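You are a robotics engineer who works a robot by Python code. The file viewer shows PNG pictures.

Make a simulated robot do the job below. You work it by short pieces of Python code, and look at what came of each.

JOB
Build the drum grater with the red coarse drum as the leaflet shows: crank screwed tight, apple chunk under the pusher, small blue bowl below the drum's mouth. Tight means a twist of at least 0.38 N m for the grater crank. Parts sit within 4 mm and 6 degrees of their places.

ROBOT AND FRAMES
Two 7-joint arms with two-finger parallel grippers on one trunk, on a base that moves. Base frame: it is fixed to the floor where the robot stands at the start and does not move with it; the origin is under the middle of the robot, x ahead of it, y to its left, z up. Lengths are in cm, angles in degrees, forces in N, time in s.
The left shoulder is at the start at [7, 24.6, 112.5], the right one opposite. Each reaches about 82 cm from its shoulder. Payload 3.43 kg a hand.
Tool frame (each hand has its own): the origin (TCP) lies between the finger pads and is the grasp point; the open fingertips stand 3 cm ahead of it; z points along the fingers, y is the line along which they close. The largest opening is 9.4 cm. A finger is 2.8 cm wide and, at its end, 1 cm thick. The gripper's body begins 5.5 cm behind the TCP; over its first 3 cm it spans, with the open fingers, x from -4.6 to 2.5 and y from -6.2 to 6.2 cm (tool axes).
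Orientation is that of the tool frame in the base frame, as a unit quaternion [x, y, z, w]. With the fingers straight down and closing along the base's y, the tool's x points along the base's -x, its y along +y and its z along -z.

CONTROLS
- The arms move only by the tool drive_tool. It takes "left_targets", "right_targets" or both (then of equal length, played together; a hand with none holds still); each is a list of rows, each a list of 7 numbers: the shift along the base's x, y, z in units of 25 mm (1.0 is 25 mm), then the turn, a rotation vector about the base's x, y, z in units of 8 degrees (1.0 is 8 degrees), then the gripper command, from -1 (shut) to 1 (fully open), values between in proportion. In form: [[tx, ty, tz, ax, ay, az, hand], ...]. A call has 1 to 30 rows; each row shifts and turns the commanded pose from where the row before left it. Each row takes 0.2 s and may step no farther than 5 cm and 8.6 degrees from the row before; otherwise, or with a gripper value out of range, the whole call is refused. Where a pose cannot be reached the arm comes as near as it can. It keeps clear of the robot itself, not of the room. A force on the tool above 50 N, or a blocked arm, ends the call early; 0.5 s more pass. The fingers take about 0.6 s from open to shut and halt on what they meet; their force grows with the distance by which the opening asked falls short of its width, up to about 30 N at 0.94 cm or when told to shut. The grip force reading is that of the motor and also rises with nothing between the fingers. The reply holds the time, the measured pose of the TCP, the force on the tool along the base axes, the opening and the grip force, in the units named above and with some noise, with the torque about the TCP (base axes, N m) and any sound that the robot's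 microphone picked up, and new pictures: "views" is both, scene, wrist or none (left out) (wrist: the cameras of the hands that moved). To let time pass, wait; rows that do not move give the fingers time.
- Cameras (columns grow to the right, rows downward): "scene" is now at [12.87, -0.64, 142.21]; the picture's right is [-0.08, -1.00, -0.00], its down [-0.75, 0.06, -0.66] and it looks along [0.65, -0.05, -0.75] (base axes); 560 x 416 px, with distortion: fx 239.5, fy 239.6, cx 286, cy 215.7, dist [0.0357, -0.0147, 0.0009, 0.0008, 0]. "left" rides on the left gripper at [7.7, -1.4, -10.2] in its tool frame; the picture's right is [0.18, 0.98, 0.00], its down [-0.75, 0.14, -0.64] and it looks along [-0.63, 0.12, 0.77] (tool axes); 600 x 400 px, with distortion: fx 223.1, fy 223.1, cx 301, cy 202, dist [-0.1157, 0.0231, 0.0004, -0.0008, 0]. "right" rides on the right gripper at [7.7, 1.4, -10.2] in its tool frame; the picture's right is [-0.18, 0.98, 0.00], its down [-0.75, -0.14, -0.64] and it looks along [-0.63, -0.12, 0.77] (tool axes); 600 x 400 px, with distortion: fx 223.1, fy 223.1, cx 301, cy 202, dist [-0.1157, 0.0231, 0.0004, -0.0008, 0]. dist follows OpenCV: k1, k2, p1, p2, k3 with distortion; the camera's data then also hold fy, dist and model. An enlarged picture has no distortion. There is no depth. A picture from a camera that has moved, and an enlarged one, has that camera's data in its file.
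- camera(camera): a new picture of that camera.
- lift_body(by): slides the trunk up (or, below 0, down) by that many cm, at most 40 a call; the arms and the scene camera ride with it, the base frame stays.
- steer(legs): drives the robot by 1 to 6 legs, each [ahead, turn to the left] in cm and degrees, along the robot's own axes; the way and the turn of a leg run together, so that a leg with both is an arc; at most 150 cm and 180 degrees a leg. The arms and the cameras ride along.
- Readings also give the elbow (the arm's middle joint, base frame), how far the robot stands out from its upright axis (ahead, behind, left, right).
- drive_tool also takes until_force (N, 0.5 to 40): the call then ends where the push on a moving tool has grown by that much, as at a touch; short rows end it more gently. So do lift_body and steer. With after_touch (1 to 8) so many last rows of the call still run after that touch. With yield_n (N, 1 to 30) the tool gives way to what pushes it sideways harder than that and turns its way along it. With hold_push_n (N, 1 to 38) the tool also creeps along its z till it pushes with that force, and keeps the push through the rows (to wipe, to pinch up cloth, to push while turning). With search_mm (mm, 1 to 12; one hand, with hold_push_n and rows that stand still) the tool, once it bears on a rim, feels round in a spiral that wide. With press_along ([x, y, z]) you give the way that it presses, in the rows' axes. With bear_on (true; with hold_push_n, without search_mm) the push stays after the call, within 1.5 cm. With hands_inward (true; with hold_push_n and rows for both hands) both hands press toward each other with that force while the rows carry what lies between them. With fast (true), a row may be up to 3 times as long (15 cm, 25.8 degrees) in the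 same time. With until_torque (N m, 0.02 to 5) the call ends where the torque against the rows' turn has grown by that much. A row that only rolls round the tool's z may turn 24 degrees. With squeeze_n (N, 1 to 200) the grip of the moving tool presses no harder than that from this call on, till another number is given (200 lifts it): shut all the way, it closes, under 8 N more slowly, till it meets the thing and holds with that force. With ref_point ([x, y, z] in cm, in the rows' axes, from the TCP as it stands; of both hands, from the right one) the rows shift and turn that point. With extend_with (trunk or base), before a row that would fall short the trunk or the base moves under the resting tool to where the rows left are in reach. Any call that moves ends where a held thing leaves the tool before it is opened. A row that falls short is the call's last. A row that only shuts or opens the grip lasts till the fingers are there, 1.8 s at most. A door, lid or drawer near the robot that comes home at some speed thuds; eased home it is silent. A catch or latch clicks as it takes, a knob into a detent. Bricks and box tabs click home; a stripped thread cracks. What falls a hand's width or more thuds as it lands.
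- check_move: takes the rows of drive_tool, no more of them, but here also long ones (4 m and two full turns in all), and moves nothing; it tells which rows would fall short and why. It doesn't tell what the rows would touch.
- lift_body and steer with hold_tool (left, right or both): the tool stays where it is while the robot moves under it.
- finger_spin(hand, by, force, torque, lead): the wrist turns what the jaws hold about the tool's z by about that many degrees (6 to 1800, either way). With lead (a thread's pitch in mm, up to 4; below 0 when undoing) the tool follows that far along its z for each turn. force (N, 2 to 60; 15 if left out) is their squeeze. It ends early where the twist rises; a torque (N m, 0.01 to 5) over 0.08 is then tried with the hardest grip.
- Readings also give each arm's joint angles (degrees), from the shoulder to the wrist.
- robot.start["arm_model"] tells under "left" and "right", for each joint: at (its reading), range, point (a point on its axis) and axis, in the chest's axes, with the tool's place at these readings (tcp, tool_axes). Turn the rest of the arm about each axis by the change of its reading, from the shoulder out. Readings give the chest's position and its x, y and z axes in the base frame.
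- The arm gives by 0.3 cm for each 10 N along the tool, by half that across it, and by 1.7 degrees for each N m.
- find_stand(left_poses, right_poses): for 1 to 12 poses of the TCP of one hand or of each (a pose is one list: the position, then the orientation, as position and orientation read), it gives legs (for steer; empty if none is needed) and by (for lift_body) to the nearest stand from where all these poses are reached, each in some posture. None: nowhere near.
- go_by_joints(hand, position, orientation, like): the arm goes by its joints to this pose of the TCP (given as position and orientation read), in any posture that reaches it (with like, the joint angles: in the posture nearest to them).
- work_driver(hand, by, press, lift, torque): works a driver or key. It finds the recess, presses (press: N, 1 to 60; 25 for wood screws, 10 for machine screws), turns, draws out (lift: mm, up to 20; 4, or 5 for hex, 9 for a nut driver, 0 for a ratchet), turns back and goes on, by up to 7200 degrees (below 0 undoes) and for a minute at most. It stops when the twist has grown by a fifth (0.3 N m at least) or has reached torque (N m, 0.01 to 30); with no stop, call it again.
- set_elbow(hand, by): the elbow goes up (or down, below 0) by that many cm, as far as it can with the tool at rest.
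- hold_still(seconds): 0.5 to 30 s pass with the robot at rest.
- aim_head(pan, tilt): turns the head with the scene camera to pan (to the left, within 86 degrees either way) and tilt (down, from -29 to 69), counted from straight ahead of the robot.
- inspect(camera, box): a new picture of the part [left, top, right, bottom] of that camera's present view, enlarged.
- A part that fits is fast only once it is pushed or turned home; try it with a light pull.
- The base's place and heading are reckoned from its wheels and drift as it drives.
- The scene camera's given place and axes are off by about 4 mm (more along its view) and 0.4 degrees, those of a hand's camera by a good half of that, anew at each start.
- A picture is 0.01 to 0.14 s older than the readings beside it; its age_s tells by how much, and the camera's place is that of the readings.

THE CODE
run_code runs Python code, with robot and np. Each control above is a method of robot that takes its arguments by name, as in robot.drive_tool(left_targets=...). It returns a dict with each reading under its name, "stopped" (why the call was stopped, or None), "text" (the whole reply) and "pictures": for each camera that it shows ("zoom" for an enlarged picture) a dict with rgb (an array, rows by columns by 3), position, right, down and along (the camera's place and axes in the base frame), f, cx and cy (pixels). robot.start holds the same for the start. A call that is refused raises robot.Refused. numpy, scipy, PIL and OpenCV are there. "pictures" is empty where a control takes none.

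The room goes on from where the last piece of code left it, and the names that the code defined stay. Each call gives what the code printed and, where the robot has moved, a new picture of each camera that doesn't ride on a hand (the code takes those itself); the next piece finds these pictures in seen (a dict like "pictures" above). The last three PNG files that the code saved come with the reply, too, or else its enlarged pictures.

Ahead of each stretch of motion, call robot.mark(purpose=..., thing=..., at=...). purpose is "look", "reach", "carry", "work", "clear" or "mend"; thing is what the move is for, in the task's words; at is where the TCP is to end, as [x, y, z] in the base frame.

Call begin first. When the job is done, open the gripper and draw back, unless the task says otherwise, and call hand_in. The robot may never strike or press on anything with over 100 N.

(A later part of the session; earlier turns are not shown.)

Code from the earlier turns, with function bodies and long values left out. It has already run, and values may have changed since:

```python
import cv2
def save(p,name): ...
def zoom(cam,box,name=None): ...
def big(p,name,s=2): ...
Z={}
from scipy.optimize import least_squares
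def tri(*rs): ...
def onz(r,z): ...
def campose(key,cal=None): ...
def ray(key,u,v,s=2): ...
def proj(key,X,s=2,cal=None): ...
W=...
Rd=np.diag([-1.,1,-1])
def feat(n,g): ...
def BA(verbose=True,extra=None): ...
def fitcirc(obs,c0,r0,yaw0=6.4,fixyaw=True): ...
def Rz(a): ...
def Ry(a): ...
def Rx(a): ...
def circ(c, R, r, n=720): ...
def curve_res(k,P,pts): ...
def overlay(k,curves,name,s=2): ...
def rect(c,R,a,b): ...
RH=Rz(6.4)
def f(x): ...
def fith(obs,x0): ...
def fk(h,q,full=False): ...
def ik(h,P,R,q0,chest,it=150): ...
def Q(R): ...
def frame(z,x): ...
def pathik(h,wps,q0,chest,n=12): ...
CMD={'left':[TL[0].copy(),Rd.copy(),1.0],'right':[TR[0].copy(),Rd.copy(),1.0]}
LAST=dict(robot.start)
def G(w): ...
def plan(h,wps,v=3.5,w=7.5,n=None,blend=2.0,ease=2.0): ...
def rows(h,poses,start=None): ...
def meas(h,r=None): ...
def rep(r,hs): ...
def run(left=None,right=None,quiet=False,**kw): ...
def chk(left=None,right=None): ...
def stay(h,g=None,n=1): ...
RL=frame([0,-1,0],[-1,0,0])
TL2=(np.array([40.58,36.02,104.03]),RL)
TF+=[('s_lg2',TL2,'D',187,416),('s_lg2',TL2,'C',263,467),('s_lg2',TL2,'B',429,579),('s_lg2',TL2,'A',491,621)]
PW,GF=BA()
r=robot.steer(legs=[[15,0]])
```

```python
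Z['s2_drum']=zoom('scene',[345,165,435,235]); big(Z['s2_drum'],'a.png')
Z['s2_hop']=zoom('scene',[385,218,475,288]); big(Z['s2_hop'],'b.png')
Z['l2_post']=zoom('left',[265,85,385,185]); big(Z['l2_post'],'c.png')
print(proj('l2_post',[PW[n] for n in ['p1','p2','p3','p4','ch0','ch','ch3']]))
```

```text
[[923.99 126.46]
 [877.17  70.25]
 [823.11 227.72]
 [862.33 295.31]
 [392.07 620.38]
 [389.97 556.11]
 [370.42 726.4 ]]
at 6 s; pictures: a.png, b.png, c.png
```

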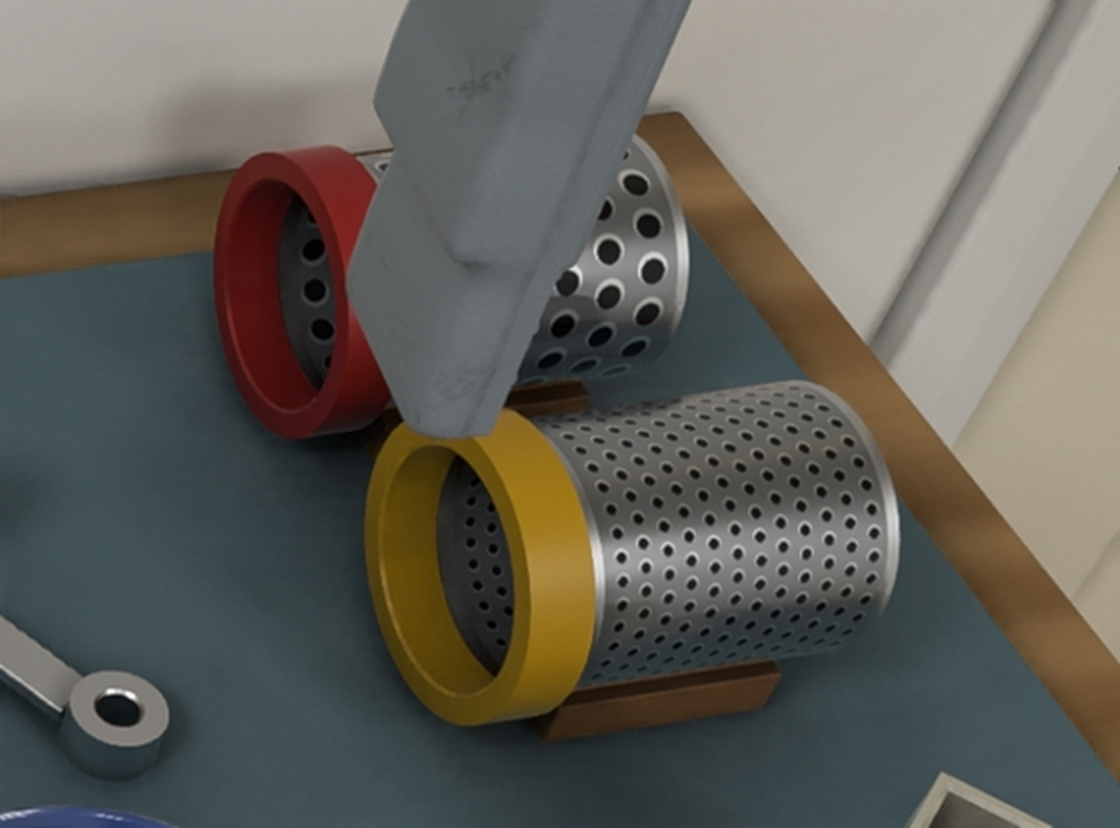

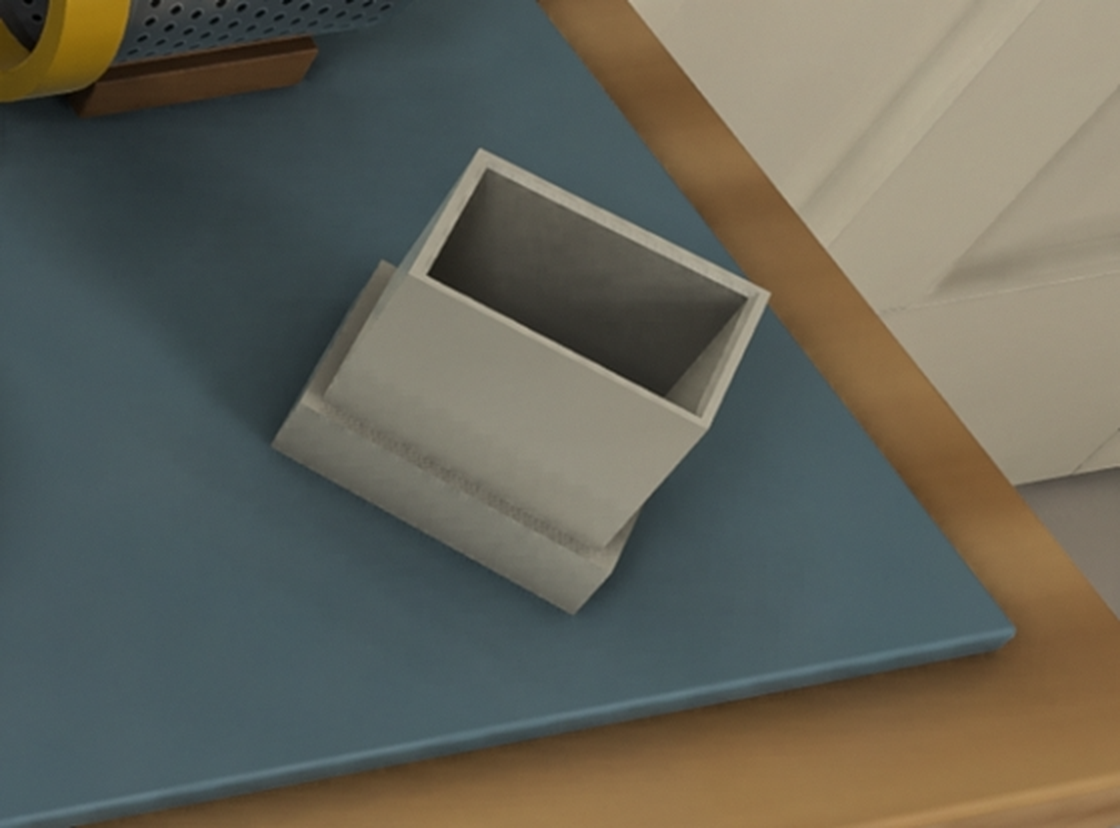

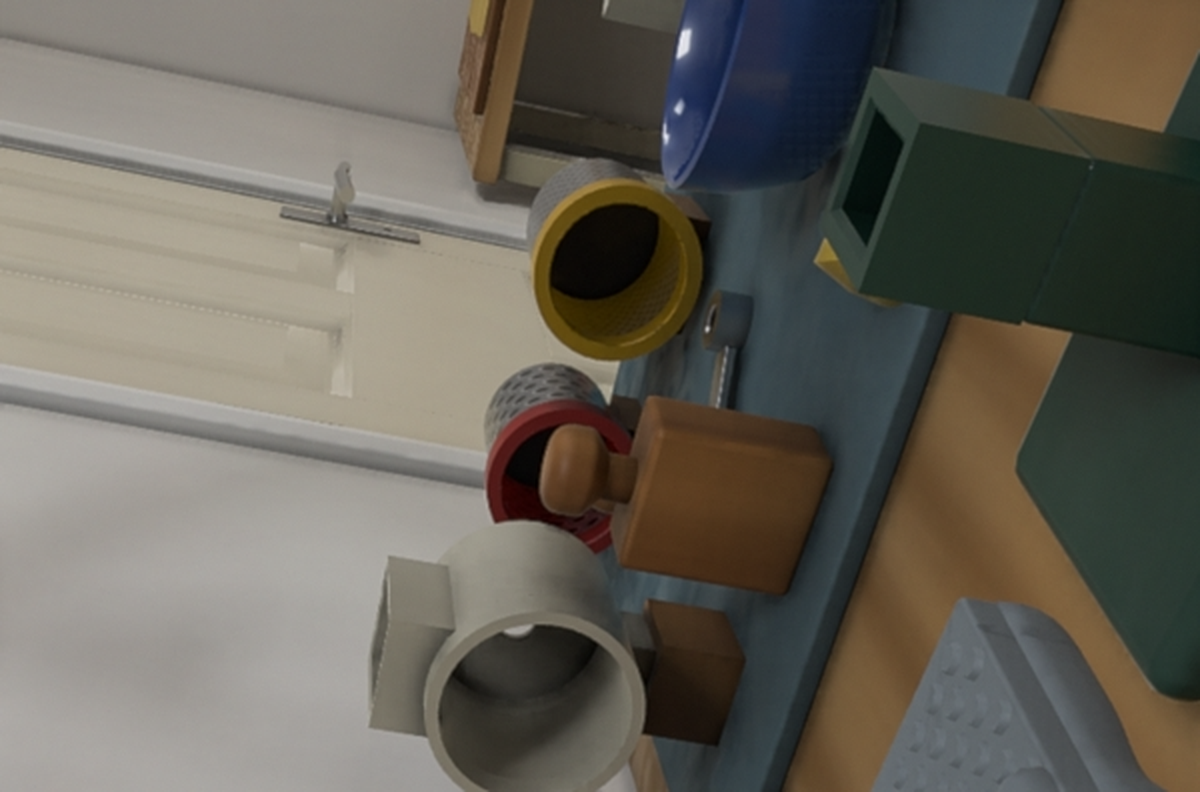

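```python
for n,o in [('p1',('s2_post',341,297)),('p2',('s2_post',550,284)),('p3',('s2_post',566,144)),('p1',('l2_post',920,124)),('p2',('l2_post',874,67)),('p3',('l2_post',820,225)),('p4',('l2_post',858,292)),
 ('ch0',('s2_house',247,190)),('ch',('s2_house',503,158)),('ch2',('s2_house',456,46)),('ch3',('s2_house',212,73)),('ch0',('l2_post',390,621)),('ch',('l2_post',388,556)),('ch3',('l2_post',368,727)),('ch',('r2_all',974,631)),
 ('hub',('s2_house',972,709)),('hub',('r2_all',583,308)),('knob',('s2_house',773,428)),('knob',('r2_all',726,481)),
 ('h1',('s2_hop',411,274)),('h2',('s2_hop',480,148)),('h5',('s2_hop',707,428)),('h3',('s2_hop',271,444)),('h4',('s2_hop',574,615)),('h3',('r2_all',198,87)),('m1',('s2_hop',1014,630))]: W[n].append(o)
W['h6']=[('s_hop',627,291),('s2_hop',771,293)]
PW,GF=BA()
Hc=np.mean([PW[n] for n in ['ch0','ch','ch2','ch3']],0); Sc=np.mean([PW[n] for n in ['p1','p2','p3','p4']],0)
def yawof(a,b,c,d): # near-left, near-right, far-right, far-left
    u=(a-b)+(d-c); w=(c-b)+(d-a); return np.degrees(np.arctan2(-u[0],u[1])),np.degrees(np.arctan2(w[1],w[0]))
print(Hc,yawof(*[PW[n] for n in ['ch0','ch','ch2','ch3']]),Sc,yawof(*[PW[n] for n in ['p1','p2','p3','p4']]))
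print('plate edges',[onz(ray('s2_post',*q),87.3) for q in [(324,160),(229,735),(805,130),(783,710)]])
b1=onz(ray('s2_house',500,544),86.78); b2=onz(ray('l2_post',746,659),86.78); b3=onz(ray('l2_post',717,745),86.78)
print('block',[RH.T@(b-Hc) for b in (b1,b2,b3)], RH.T@(tri(ray('s2_house',508,461),ray('r2_all',882,452),ray('l2_post',647,600))[0]-Hc))
gH=Hc+RH@[0,-1.1,1.0]; RgH=Rz(96.4)@Rd
pr=plan('right',[(gH+[-3,-1,9],RgH,G(6.6)),(gH+[0,0,4],RgH,G(6.6),1.8)])
chk(right=pr+[(gH,RgH,G(6.6))]); print(gH)
```

```text
{'s': array([-0.52,  0.14, -0.53,  0.47, -0.33, -0.22]), 'l': array([-0.02,  0.09, -0.21, -0.24,  0.31, -0.16]), 'r': array([ 0.11, -0.05,  0.14,  0.17, -0.26, -0.27])} 
sd [0.06 0.1  0.1  0.06 0.05 0.03 0.03 0.1  0.09 0.06 0.06 0.07 0.03 0.1  0.09 0.06 0.04 0.04] 
 [ 2.55  2.16  3.93 -6.55 -1.25  4.84  2.89] cost 35.947052569386436 248 2.1724430655947686
p1 [54.19 15.34 95.15] [0.13 0.03 0.04]
p2 [54.19 11.55 95.15] [0.13 0.03 0.05]
p3 [57.17 11.54 95.15] [0.13 0.03 0.04]
p4 [57.16 15.36 95.15] [0.13 0.04 0.05]
hub [ 70.56 -22.5   88.21] [0.16 0.06 0.11]
pu1 [69.1  -8.91 92.86] [0.15 0.05 0.1 ]
pu2 [69.01 -5.68 92.9 ] [0.15 0.05 0.1 ]
knob [ 76.52 -18.08  92.35] [0.17 0.06 0.11]
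ch [ 77.81 -10.85 100.44] [0.15 0.05 0.07]
ch2 [ 81.96 -10.32 100.46] [0.2  0.07 0.11]
lf [66.02 22.07 86.46] [0.19 0.11 0.16]
lf2 [66.42 23.1  86.96] [0.19 0.12 0.16]
h1 [ 60.37 -35.03  93.23] [0.16 0.08 0.12]
h2 [ 63.46 -37.98  93.26] [0.16 0.09 0.12]
h3 [ 60.43 -34.55  86.49] [0.16 0.08 0.14]
h4 [ 55.64 -39.34  86.65] [0.15 0.1  0.14]
m1 [ 54.64 -48.84  86.46] [0.16 0.12 0.13]
m2 [49.64 -4.93 86.46] [0.17 0.06 0.16]
ch0 [ 77.16  -4.88 100.41] [0.15 0.06 0.07]
ch3 [ 81.39  -4.43 100.44] [0.16 0.07 0.07]
h5 [ 56.16 -39.28  93.3 ] [0.16 0.1  0.12]
h6 [ 59.47 -42.52  93.02] [0.25 0.24 0.28]
[ 79.58  -7.62 100.44] (np.float64(5.855483818843996), np.float64(6.5990406339252665)) [55.68 13.44 95.15] (np.float64(-0.03188407646042804), np.float64(0.14335616410924737))
plate edges [array([62.06, 18.77, 87.3 ]), array([49.37, 18.71, 87.3 ]), array([62.04,  8.15, 87.3 ]), array([49.06,  8.09, 87.3 ])]
block [array([ -1.79,  -4.1 , -13.66]), array([ -1.81,   0.27, -13.66]), array([  1.91,   0.21, -13.66])] [ -1.78  -4.04 -10.46]
20 rows: every row is in reach
[ 79.71  -8.71 101.44]
at 6 s; pictures: scene
```

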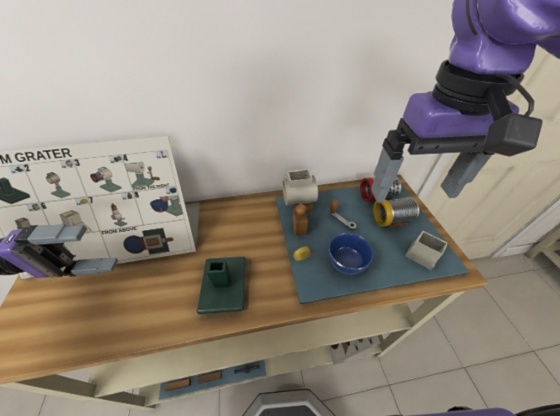

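```python
robot.mark(purpose='reach',thing='grater housing',at=gH.tolist())
r=run(right=pr)
def zoomat(cam,key,X,w,name=None):
    p=robot.camera(camera=cam)['pictures'][cam]
    R=np.stack([p['right'],p['down'],p['along']],1); Y=(np.array(X)-p['position'])@R
    K=np.array([[p['f'],0,p['cx']],[0,p['fy'],p['cy']],[0,0,1]])
    q=cv2.projectPoints(Y[None].astype(float),np.zeros(3),np.zeros(3),K,np.array(p['dist'],float))[0].ravel()
    H_,W_=p['rgb'].shape[:2]; h=w*H_/W_
    x0=int(np.clip(q[0]-w/2,0,W_-w)); y0=int(np.clip(q[1]-h/2,0,H_-h))
    Z[key]=zoom(cam,[x0,y0,int(x0+w),int(y0+h)])
    if name: big(Z[key],name)
def fingers(h,w=None):
    p,R,g=CMD[h]; w=w or LAST[h+'_opening']
    return [np.array([p+R@[x,s*w/2,z] for x,z in [(1.3,-2),(1.3,2.95),(-1.3,2.95),(-1.3,-2)]]) for s in (1,-1)]
def housing(c,R): # c: chute top centre
    return [rect(c,R,4.2,5.95),circ(c+R@[0,4.17,-5.6],R,3.9),circ(c+R@[0,-4.55,-5.6],R,3.9)]
for cam,k,w,f in [('scene','s3',90,'a.png'),('right','r3',260,'b.png'),('left','l3',100,'c.png')]:
    zoomat(cam,k,Hc,w); overlay(k,housing(Hc,RH)+fingers('right'),f)
```

```text
t 9.8 stopped: None | right joints allow a turn about the tool's z of: [210.0, -160.0]
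  right [ 79.74  -8.81 105.24] d [ 0.03 -0.1  -0.2 ] dR [-0.16 -0.01 -0.08] F [1.1, 0.4, -0.8] T [0.0, -0.01, 0.01] open 6.59 0.0 q [104.1, 5.9, 83.4, 39.4, -35.9, -120.8, -21.5]
at 10 s; pictures: scene, a.png, b.png, c.png
```

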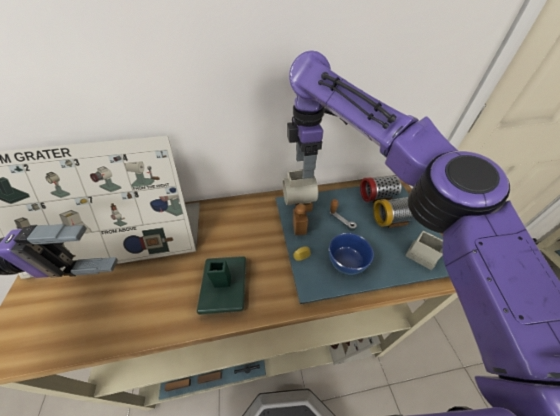

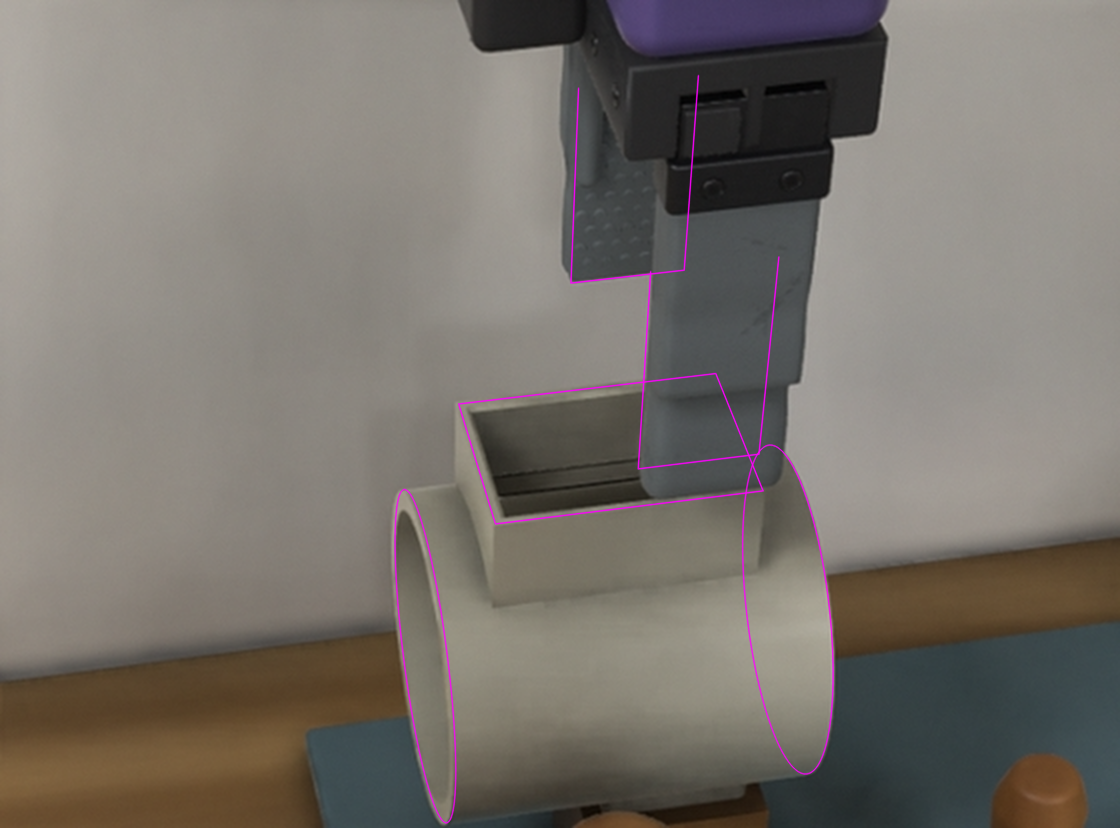

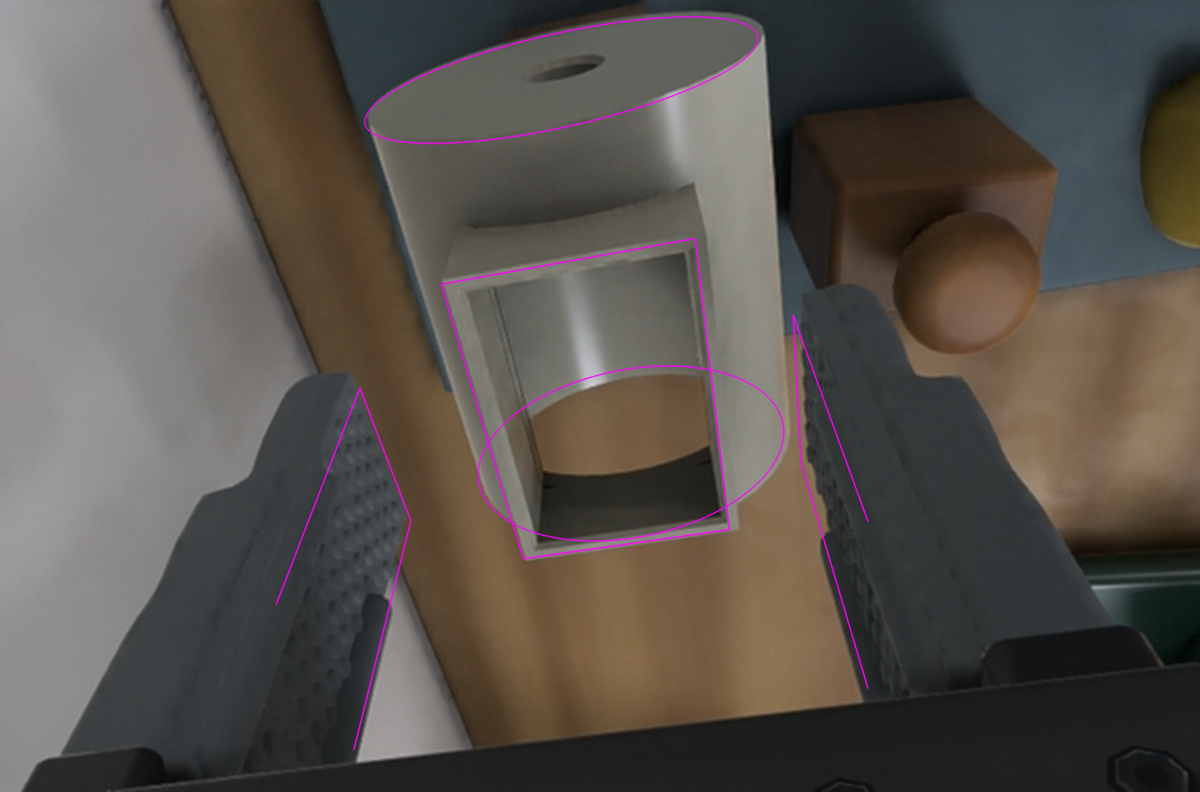

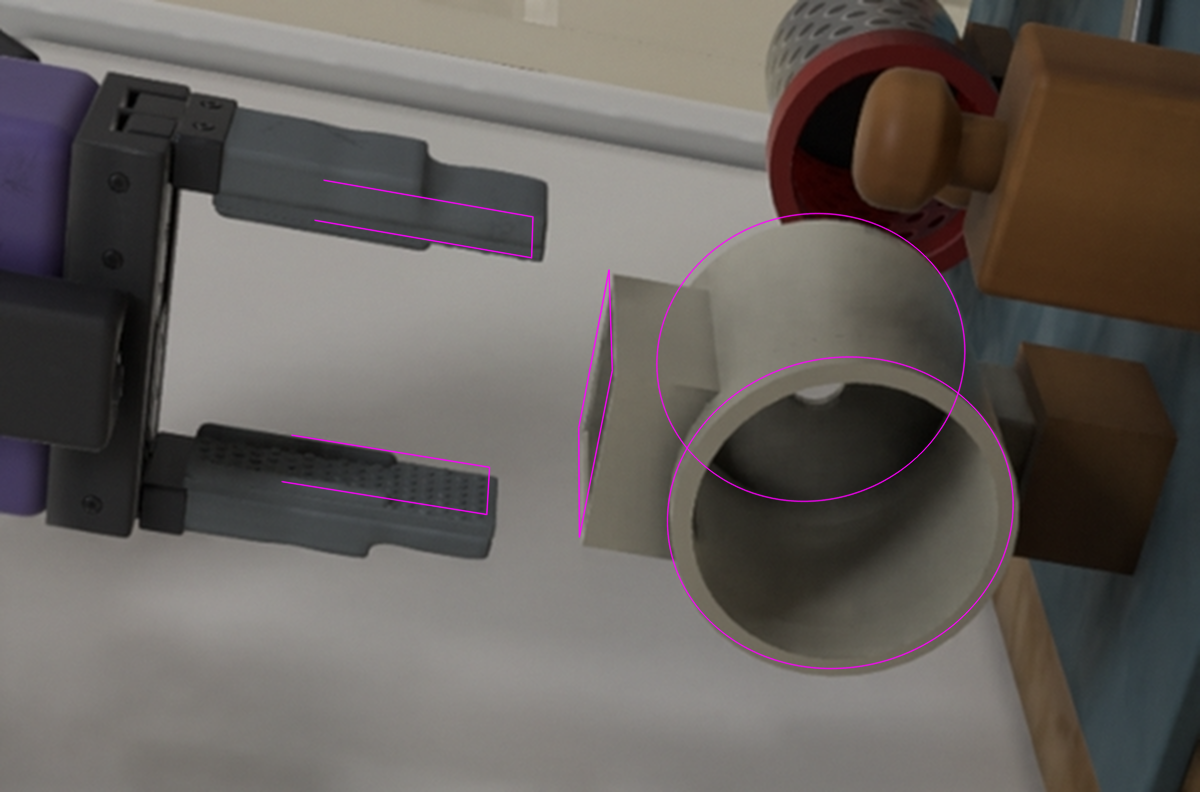

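```python
gH=gH+[-0.08,0,0.1]
r=run(right=plan('right',[(gH,None,G(5.6))],v=1.5)+[(gH,RgH,-1.0)]*1)
zoomat('right','r4',Hc,260); overlay('r4',housing(Hc,RH)+fingers('right'),'a.png')
robot.mark(purpose='carry',thing='grater housing',at=[55.7,14.2,106.7])
if 3.6<LAST['right_opening']<4.5:
    r=run(right=plan('right',[(gH+[0,0,4.0],)],v=0.8),until_force=15)
zoomat('left','l4',Hc+[0,0,-3],100,'b.png')
zoomat('scene','s4',Hc+[0,0,-3],90,'c.png')
```

```text
t 12.0 stopped: None | right joints allow a turn about the tool's z of: [220.0, -160.0]
  right [ 79.57  -8.79 101.37] d [-0.06 -0.08 -0.17] dR [-0.16 -0.01 -0.08] F [-0.6, 0.5, 0.1] T [-0.03, 0.0, 0.03] open 4.26 30.1 q [100.2, 8.4, 84.6, 44.5, -41.7, -116.0, -21.8]
t 14.3 stopped: None | right joints allow a turn about the tool's z of: [210.0, -160.0]
  right [ 79.74  -8.87 105.42] d [ 0.11 -0.16 -0.12] dR [-0.16 -0.01 -0.08] F [0.2, -0.3, -3.2] T [-0.03, -0.06, 0.0] open 4.26 30.3 q [103.9, 6.1, 84.3, 39.8, -36.5, -121.3, -20.9]
at 14 s; pictures: scene, a.png, b.png, c.png
```

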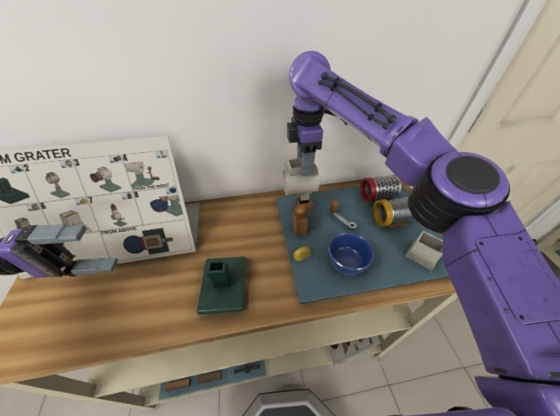

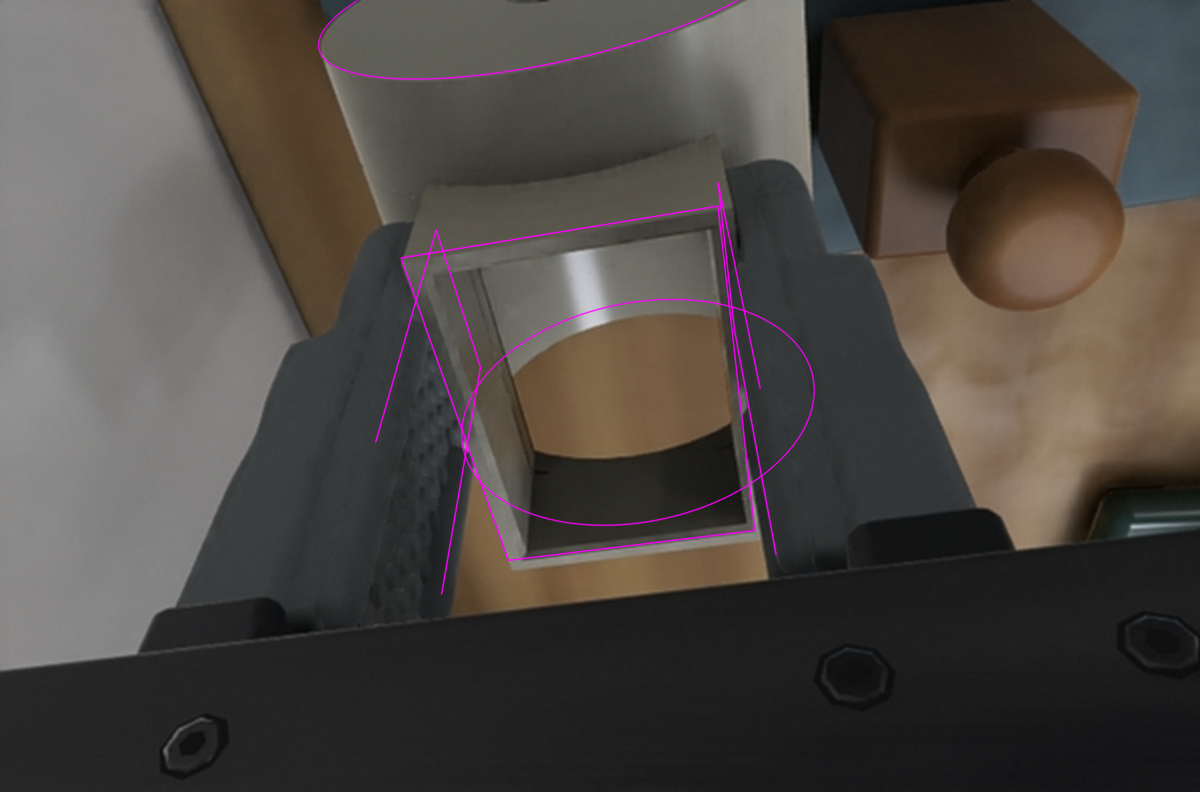

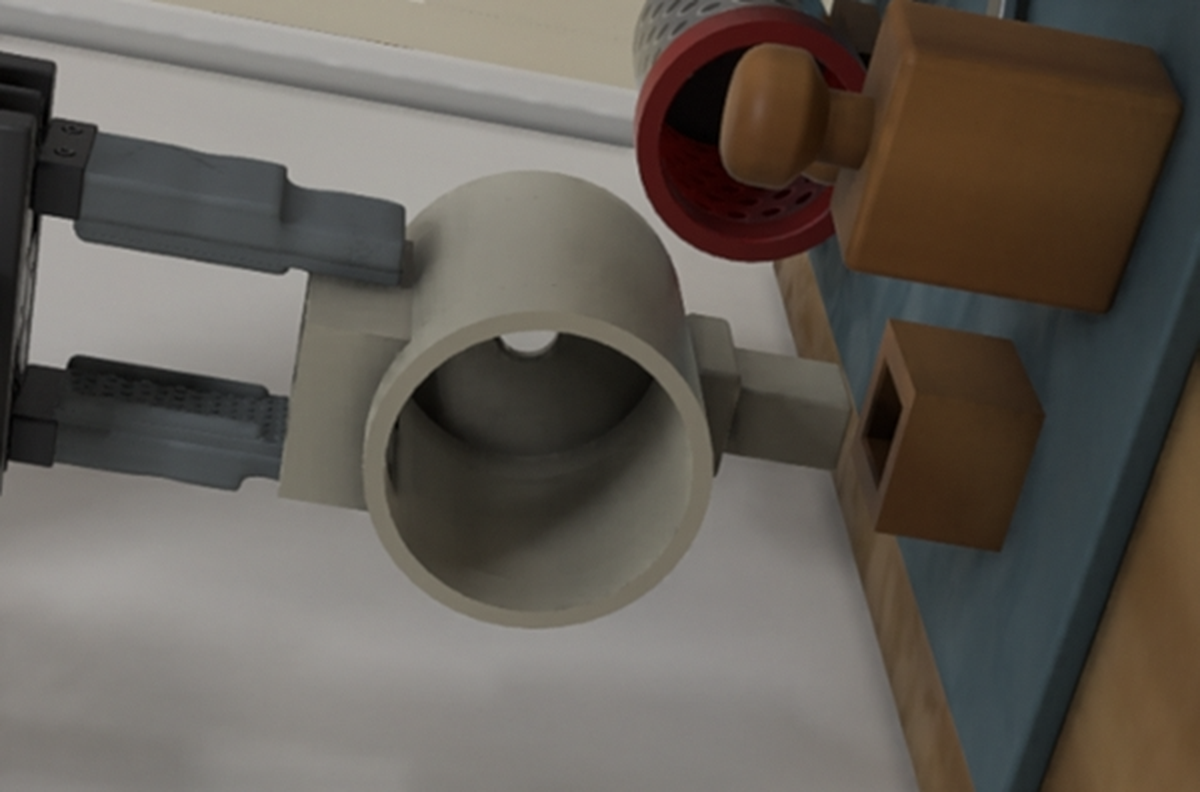

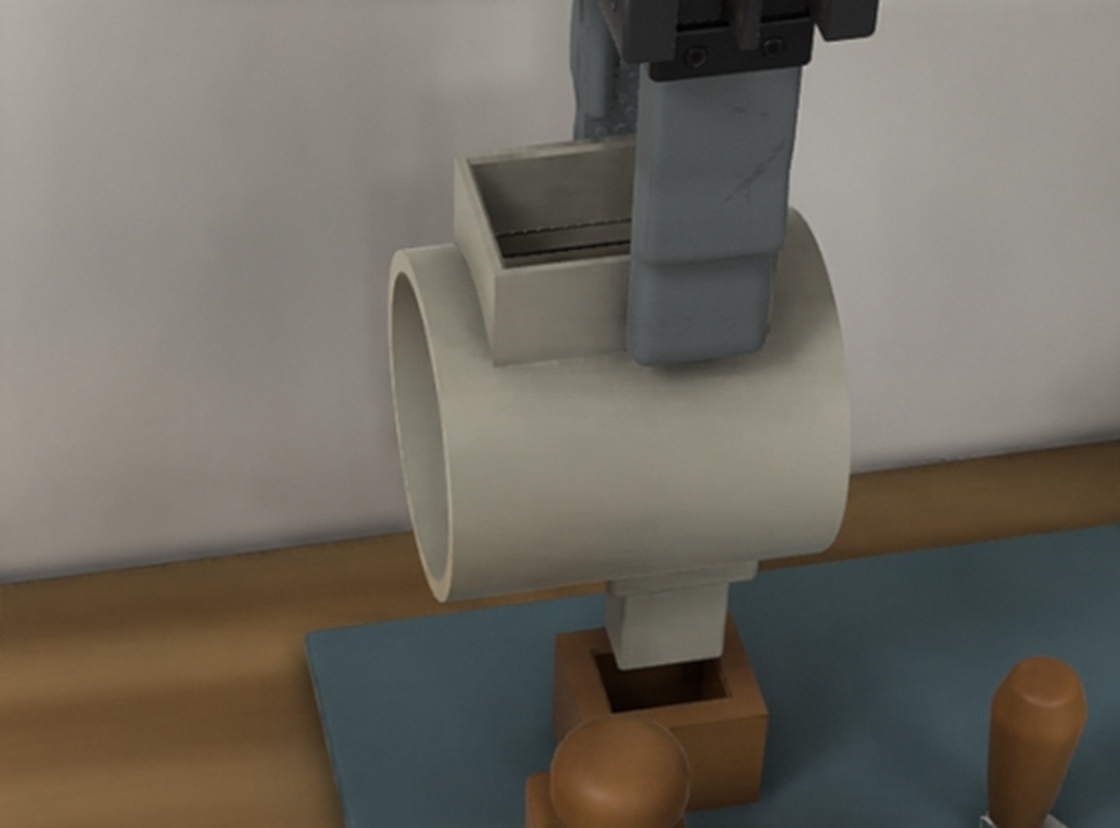

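```python
a=tri(ray('s4',617,670),ray('l4',851,408)); b=tri(ray('s4',722,656),ray('l4',839,363))
print(a,b,[RH.T@(q[0]-CMD['right'][0]) for q in (a,b)])
print('shoulder',RH.T@(tri(ray('s4',755,578),ray('l4',728,320))[0]-CMD['right'][0]))
RgS=Rz(90)@Rd
pre=Sc+[0,0.78,11.5+3.0+1.0]
pr=plan('right',[(CMD['right'][0]+[-1,2,6.5],),(pre+[2,-2,3],RgS),(pre,None,None,1.5)])
c=chk(right=pr)
if 'every row is in reach' in c['text']:
    r=run(right=pr)
    zoomat('left','l5',Sc+[0,0,2],100,'a.png'); zoomat('scene','s5',Sc+[0,0,3],80,'b.png'); zoomat('right','r5',Sc,200,'c.png')
```

```text
(array([78.99, -8.19, 91.  ]), array([0.02, 0.02])) (array([ 79.3 , -10.82,  90.96]), array([0., 0.])) [array([ -0.57,   0.59, -14.54]), array([ -0.56,  -2.05, -14.58])]
shoulder [ -0.98  -2.54 -11.67]
15 rows: every row is in reach
t 17.8 stopped: None | right joints allow a turn about the tool's z of: [120.0, -240.0]
  right [ 55.78  14.15 110.65] d [ 0.1  -0.07  0.  ] dR [ 0.16 -0.16  0.  ] F [-0.8, 0.0, -1.8] T [0.0, -0.02, 0.02] open 4.26 30.1 q [121.1, -7.1, 85.6, 72.3, -21.7, -112.0, 25.4]
at 18 s; pictures: scene, a.png, b.png, c.png
```

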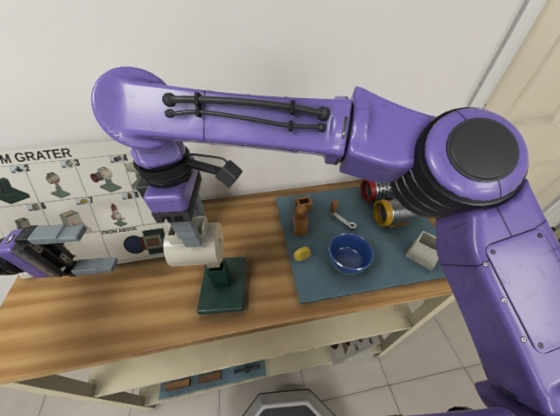

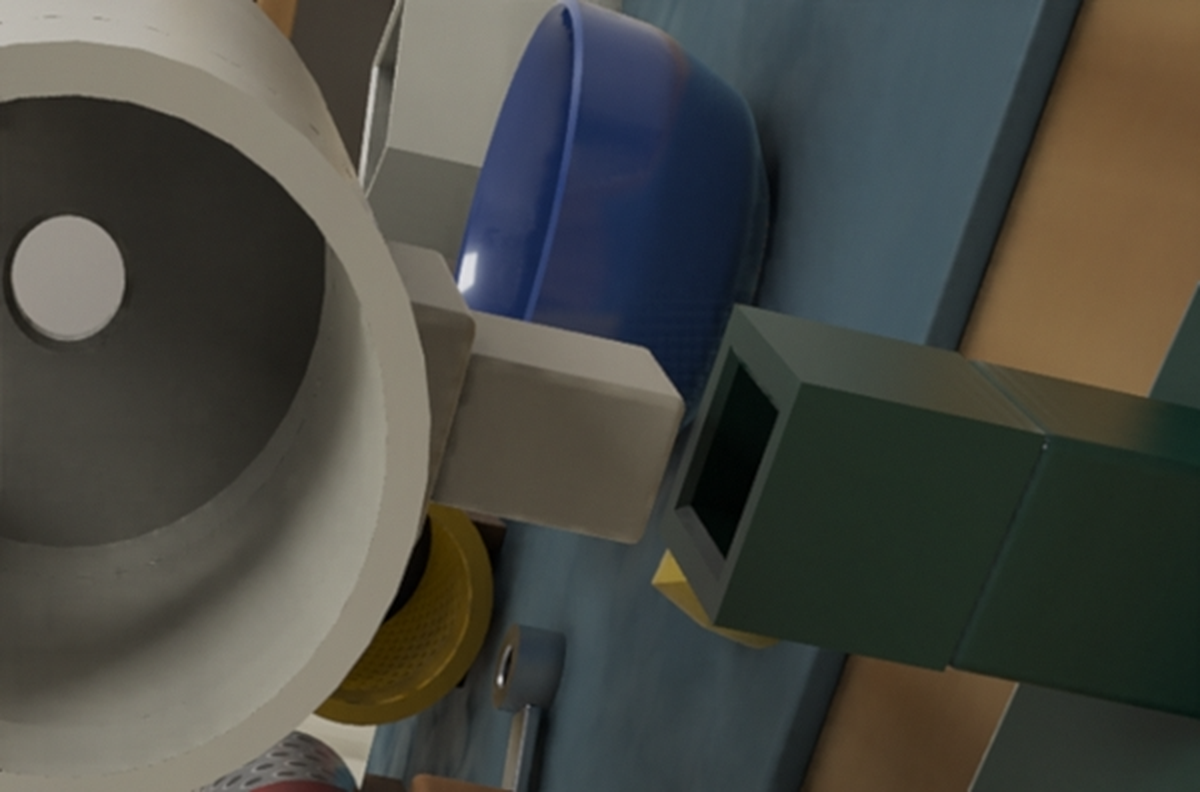

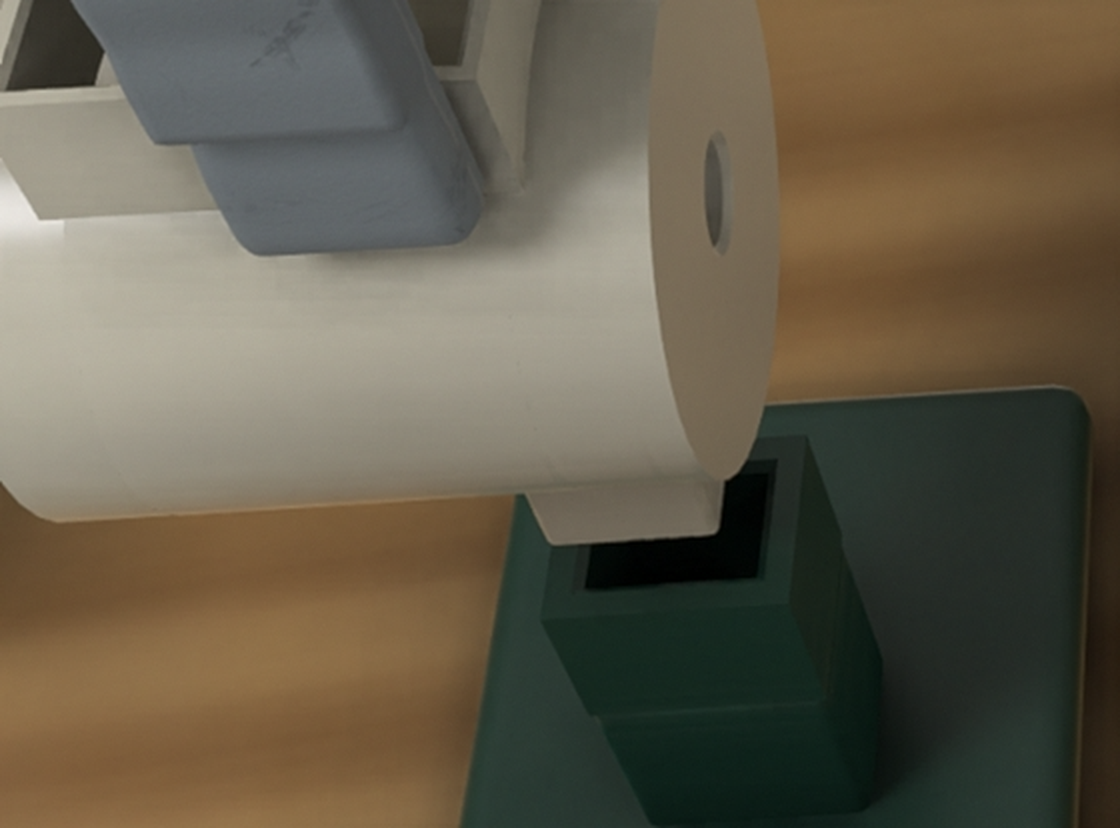

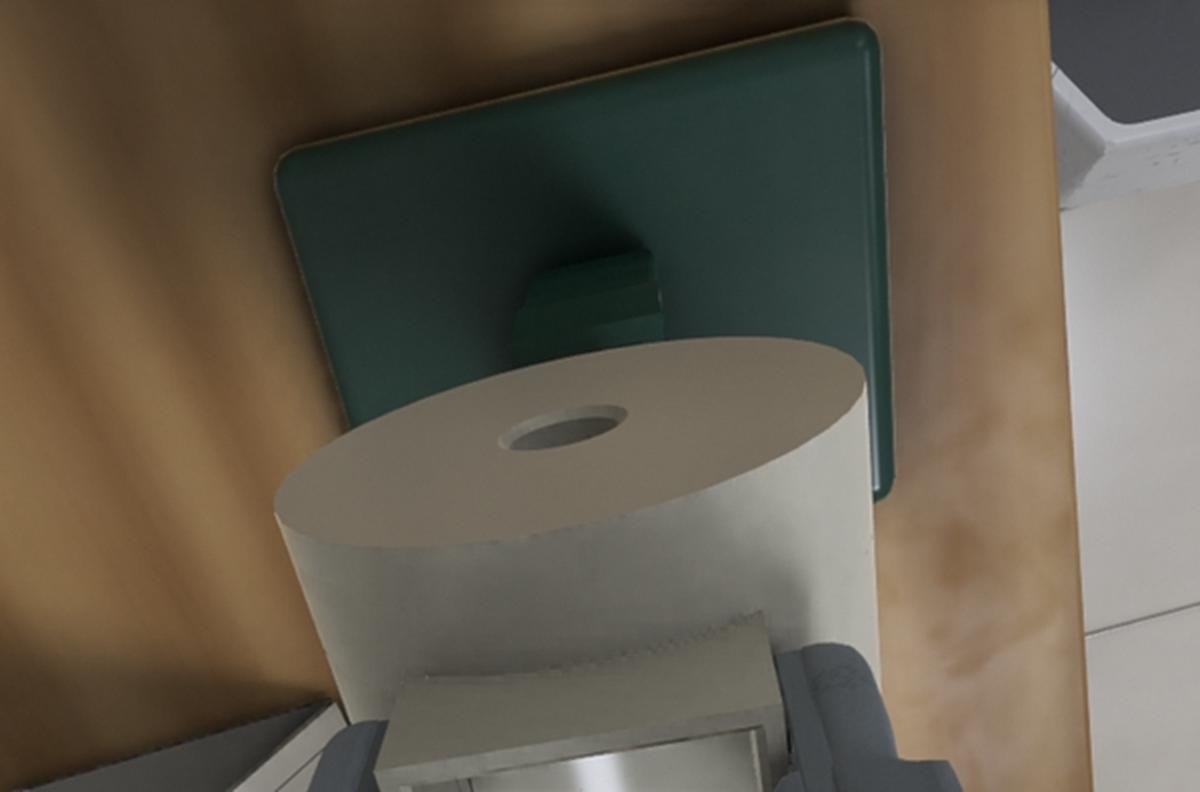

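```python
p1=tri(ray('s5',540,619),ray('l5',802,382)); p2=tri(ray('s5',790,603),ray('l5',737,303))
a=tri(ray('s5',551,547),ray('l5',686,402)); b=tri(ray('s5',719,535),ray('l5',646,347))
print(p1,p2,a,b)
def ony(r,y): o,d=r; return o+d*(y-o[1])/d[1]
def onx(r,x): o,d=r; return o+d*(x-o[0])/d[0]
c=ony(ray('l5',639,546),a[0][1]); p4=ony(ray('l5',715,626),p1[0][1]); print(c,p4)
print('peg centre',(b[0]+c)/2,'socket',(p2[0]+p4)/2, 'peg top far', ony(ray('l5',434,501),a[0][1]))
```

```text
(array([54.29, 15.38, 95.08]), array([0.01, 0.01])) (array([54.3 , 11.54, 95.04]), array([0.01, 0.01])) (array([54.85, 15.  , 96.28]), array([0.02, 0.02])) (array([54.86, 12.44, 96.3 ]), array([0.02, 0.02]))
[56.64 15.   96.27] [57.31 15.38 95.06]
peg centre [55.75 13.72 96.28] socket [55.8  13.46 95.05] peg top far [56.6  15.   99.03]
at 18 s; pictures: none, as the robot has not moved
```

```python
p0=CMD['right'][0]+[0.04,-0.25,0]
r=run(right=plan('right',[(p0+[0,0,-0.6],),(p0+[0,0,-4.5],)],v=0.35),until_force=10)
print(r['text'])
zoomat('left','l6',Sc+[0,0,2],100,'a.png')
```

```text
t 21.7 stopped: stopped in row 16 (right hand): the force on the tool changed by as much as was asked; the commanded pose now lies on the row's line, as far along as the tool got | right joints allow a turn about the tool's z of: [120.0, -240.0] | stopped in row 16 (right hand): the force on the tool changed by as much as was asked; the commanded pose now lies on the row's line, as far along as the tool got
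  right [ 55.81  13.98 106.59] d [0. 0. 0.] dR [0. 0. 0.] F [-0.6, -0.7, -2.7] T [-0.09, -0.01, 0.02] open 4.26 30.1 q [117.4, -6.1, 83.8, 76.6, -27.6, -106.8, 24.7]
time: 21.7
left_position: [55.93, 35.99, 103.94]
left_orientation: [0.0, -0.707, 0.707, 0.001]
left_contact_force: [-1.0, -0.3, 0.1]
left_wrist_torque: [-0.02, 0.03, 0.0]
left_opening: 9.38
left_grasp_force: 0.0
left_joint angles: [164.9, 66.5, -18.6, 96.6, 58.3, -111.1, 1.4]
left_elbow: [27.58, 51.68, 122.13]
right_position: [55.81, 13.98, 106.59]
right_orientation: [0.708, -0.706, 0.001, -0.001]
right_contact_force: [-0.6, -0.7, -2.7]
right_wrist_torque: [-0.09, -0.01, 0.02]
right_opening: 4.26
right_grasp_force: 30.1
right_joint angles: [117.4, -6.1, 83.8, 76.6, -27.6, -106.8, 24.7]
right_elbow: [47.93, -18.6, 125.06]
right joints allow a turn about the tool's z of: [120.0, -240.0]
trunk travel left (down, up): [-70.5, 13.5]
robot x, y, heading: [15.34, 0.25, 0.1]
stands out: [46.2, 27.2, 60.6, 30.9]
chest position: [15.28, -0.02, 112.65]
chest axes: [[1.0, -0.0001, -0.0002], [0.0001, 1.0, -0.0002], [0.0002, 0.0002, 1.0]]
head pan, tilt: [-4.6, 49.0]
stopped in row 16 (right hand): the force on the tool changed by as much as was asked; the commanded pose now lies on the row's line, as far along as the tool got
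at 22 s; pictures: scene, a.png
```

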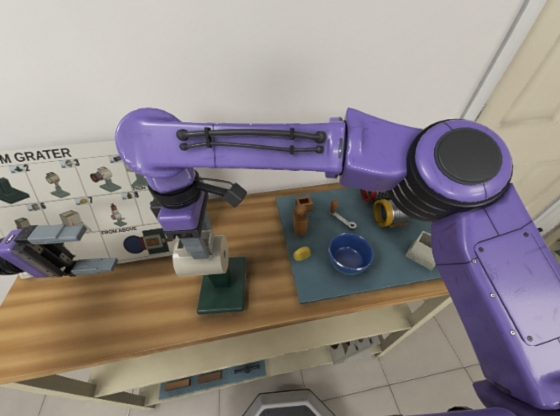

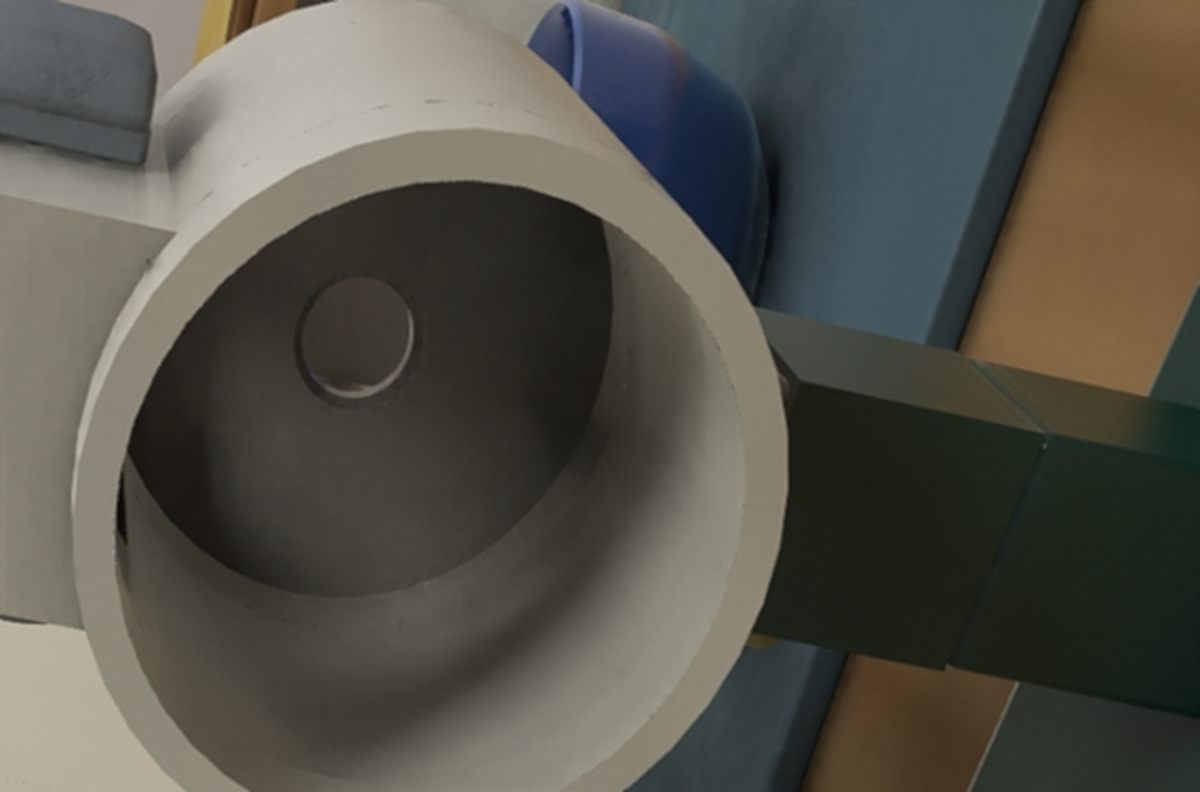

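```python
robot.mark(purpose='work',thing='grater housing (press home)',at=CMD['right'][0].tolist())
r=run(right=stay('right',n=6),hold_push_n=20)
zoomat('left','l7',Sc+[0,0,2],100,'a.png')
```

```text
t 23.0 stopped: None | left_mean force: [-0.07, 0.13, 0.49] | right_mean force: [1.94, 0.61, 14.49] | right joints allow a turn about the tool's z of: [120.0, -240.0]
  right [ 55.8   13.97 106.59] d [0. 0. 0.] dR [0. 0. 0.] F [2.4, 0.4, 15.9] T [-0.16, 0.11, 0.04] open 4.26 29.9 q [117.5, -6.2, 83.5, 76.4, -27.6, -106.5, 24.4]
at 23 s; pictures: scene, a.png
```

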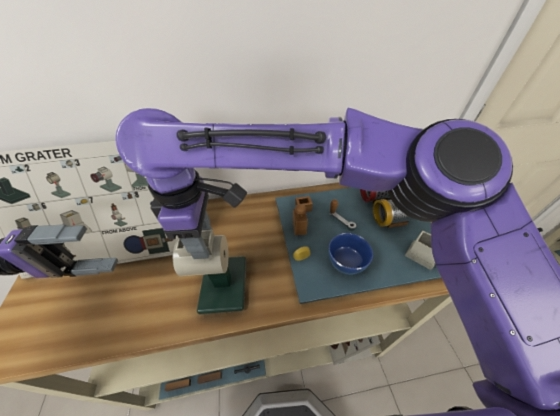

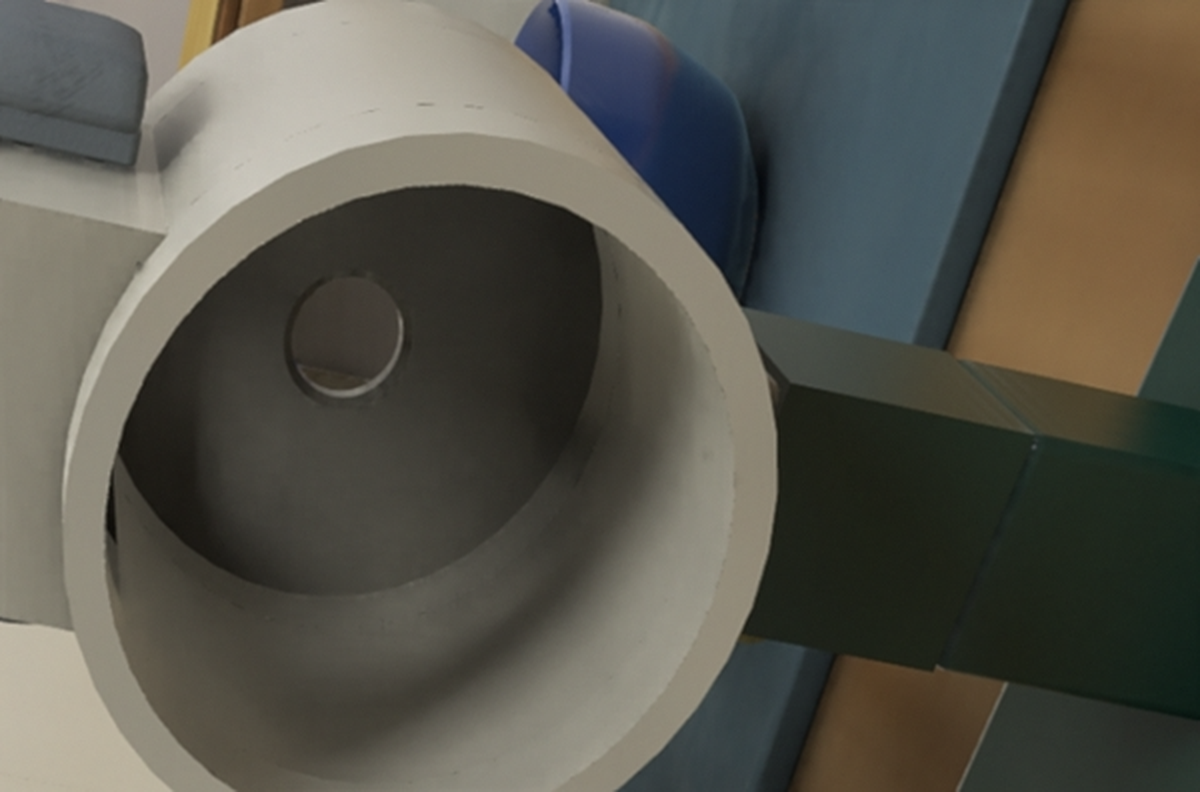

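```python
obs={'s_drum':[(201,290),(212,215),(245,181),(298,280),(298,370),(262,437),(220,385)],'l_drum':[(562,590),(520,500),(400,450),(280,485),(218,585),(260,680),(380,727),(510,685)],
's2_drum':[(213,270),(228,190),(262,152),(294,437),(240,385)],'l_w1':[(377,170),(410,95),(500,56),(590,90),(623,170)],'r2_all':[(455,510),(490,580),(501,650)]}
def f(x):
    R=Rz(x[4]); c=x[:3]
    res=sum([curve_res(k,circ(c,R,x[3]),p) for k,p in obs.items()],[])
    e=circ(c+R@[0,-x[5],x[7]],R,x[6])
    res+=curve_res('s2_drum',e,[(640,137),(675,195),(689,270),(675,335)])+curve_res('r2_all',e,[(235,585),(227,625),(240,680),(275,720)])
    return res
s=least_squares(f,[81.6,-29,91.2,3.76,6.4,9.8,3.3,0.01],diff_step=1e-4); print(s.x,s.fun)
Dc=s.x[:3].copy(); RD=Rz(6.4)
def drum(c,R): return [circ(c,R,3.77),circ(c+R@[0,-1.6,0],R,3.77),circ(c+R@[0,-1.6,0],R,3.25),circ(c+R@[0,-9.7,0],R,3.25),np.array([c,c+R@[0,-11.6,0]])]
overlay('r2_all',drum(Dc,RD),'a.png'); overlay('s2_drum',drum(Dc,RD),'b.png')
obs={'s2_drum':[(364,540),(385,445),(470,725),(400,660),(528,590)],'l2_post':[(533,265),(615,185),(702,270),(615,360)],'r2_all':[(360,315),(410,400),(423,470),(344,370)]}
s=least_squares(lambda x:sum([curve_res(k,circ(x[:3],RD,x[3]),p) for k,p in obs.items()],[]),[71,-31,91,3.7],diff_step=1e-4); print('yellow',s.x,RD.T@(s.x[:3]-Dc))
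zoomat('left','l8',Sc+[-1.5,1.9,0],40,'c.png')
```

```text
[ 81.96 -29.19  91.04   3.8    6.25   9.49   3.42   0.14] [ 1.28 -0.57  1.17  4.7   3.05 -0.73  6.25 -1.09 -0.29 -1.78  1.15 -0.51  0.64  1.88  3.23 -2.86 -2.53 -4.52  3.15  1.93  0.96 -1.01 -3.84 -2.81 -3.33  3.58
  1.34 -0.71  0.52  2.37 -0.6  -0.59  2.43 -2.35 -1.89 -1.43]
yellow [ 72.15 -30.36  91.04   3.82] [-9.88 -0.07 -0.  ]
at 23 s; pictures: a.png, b.png, c.png
```

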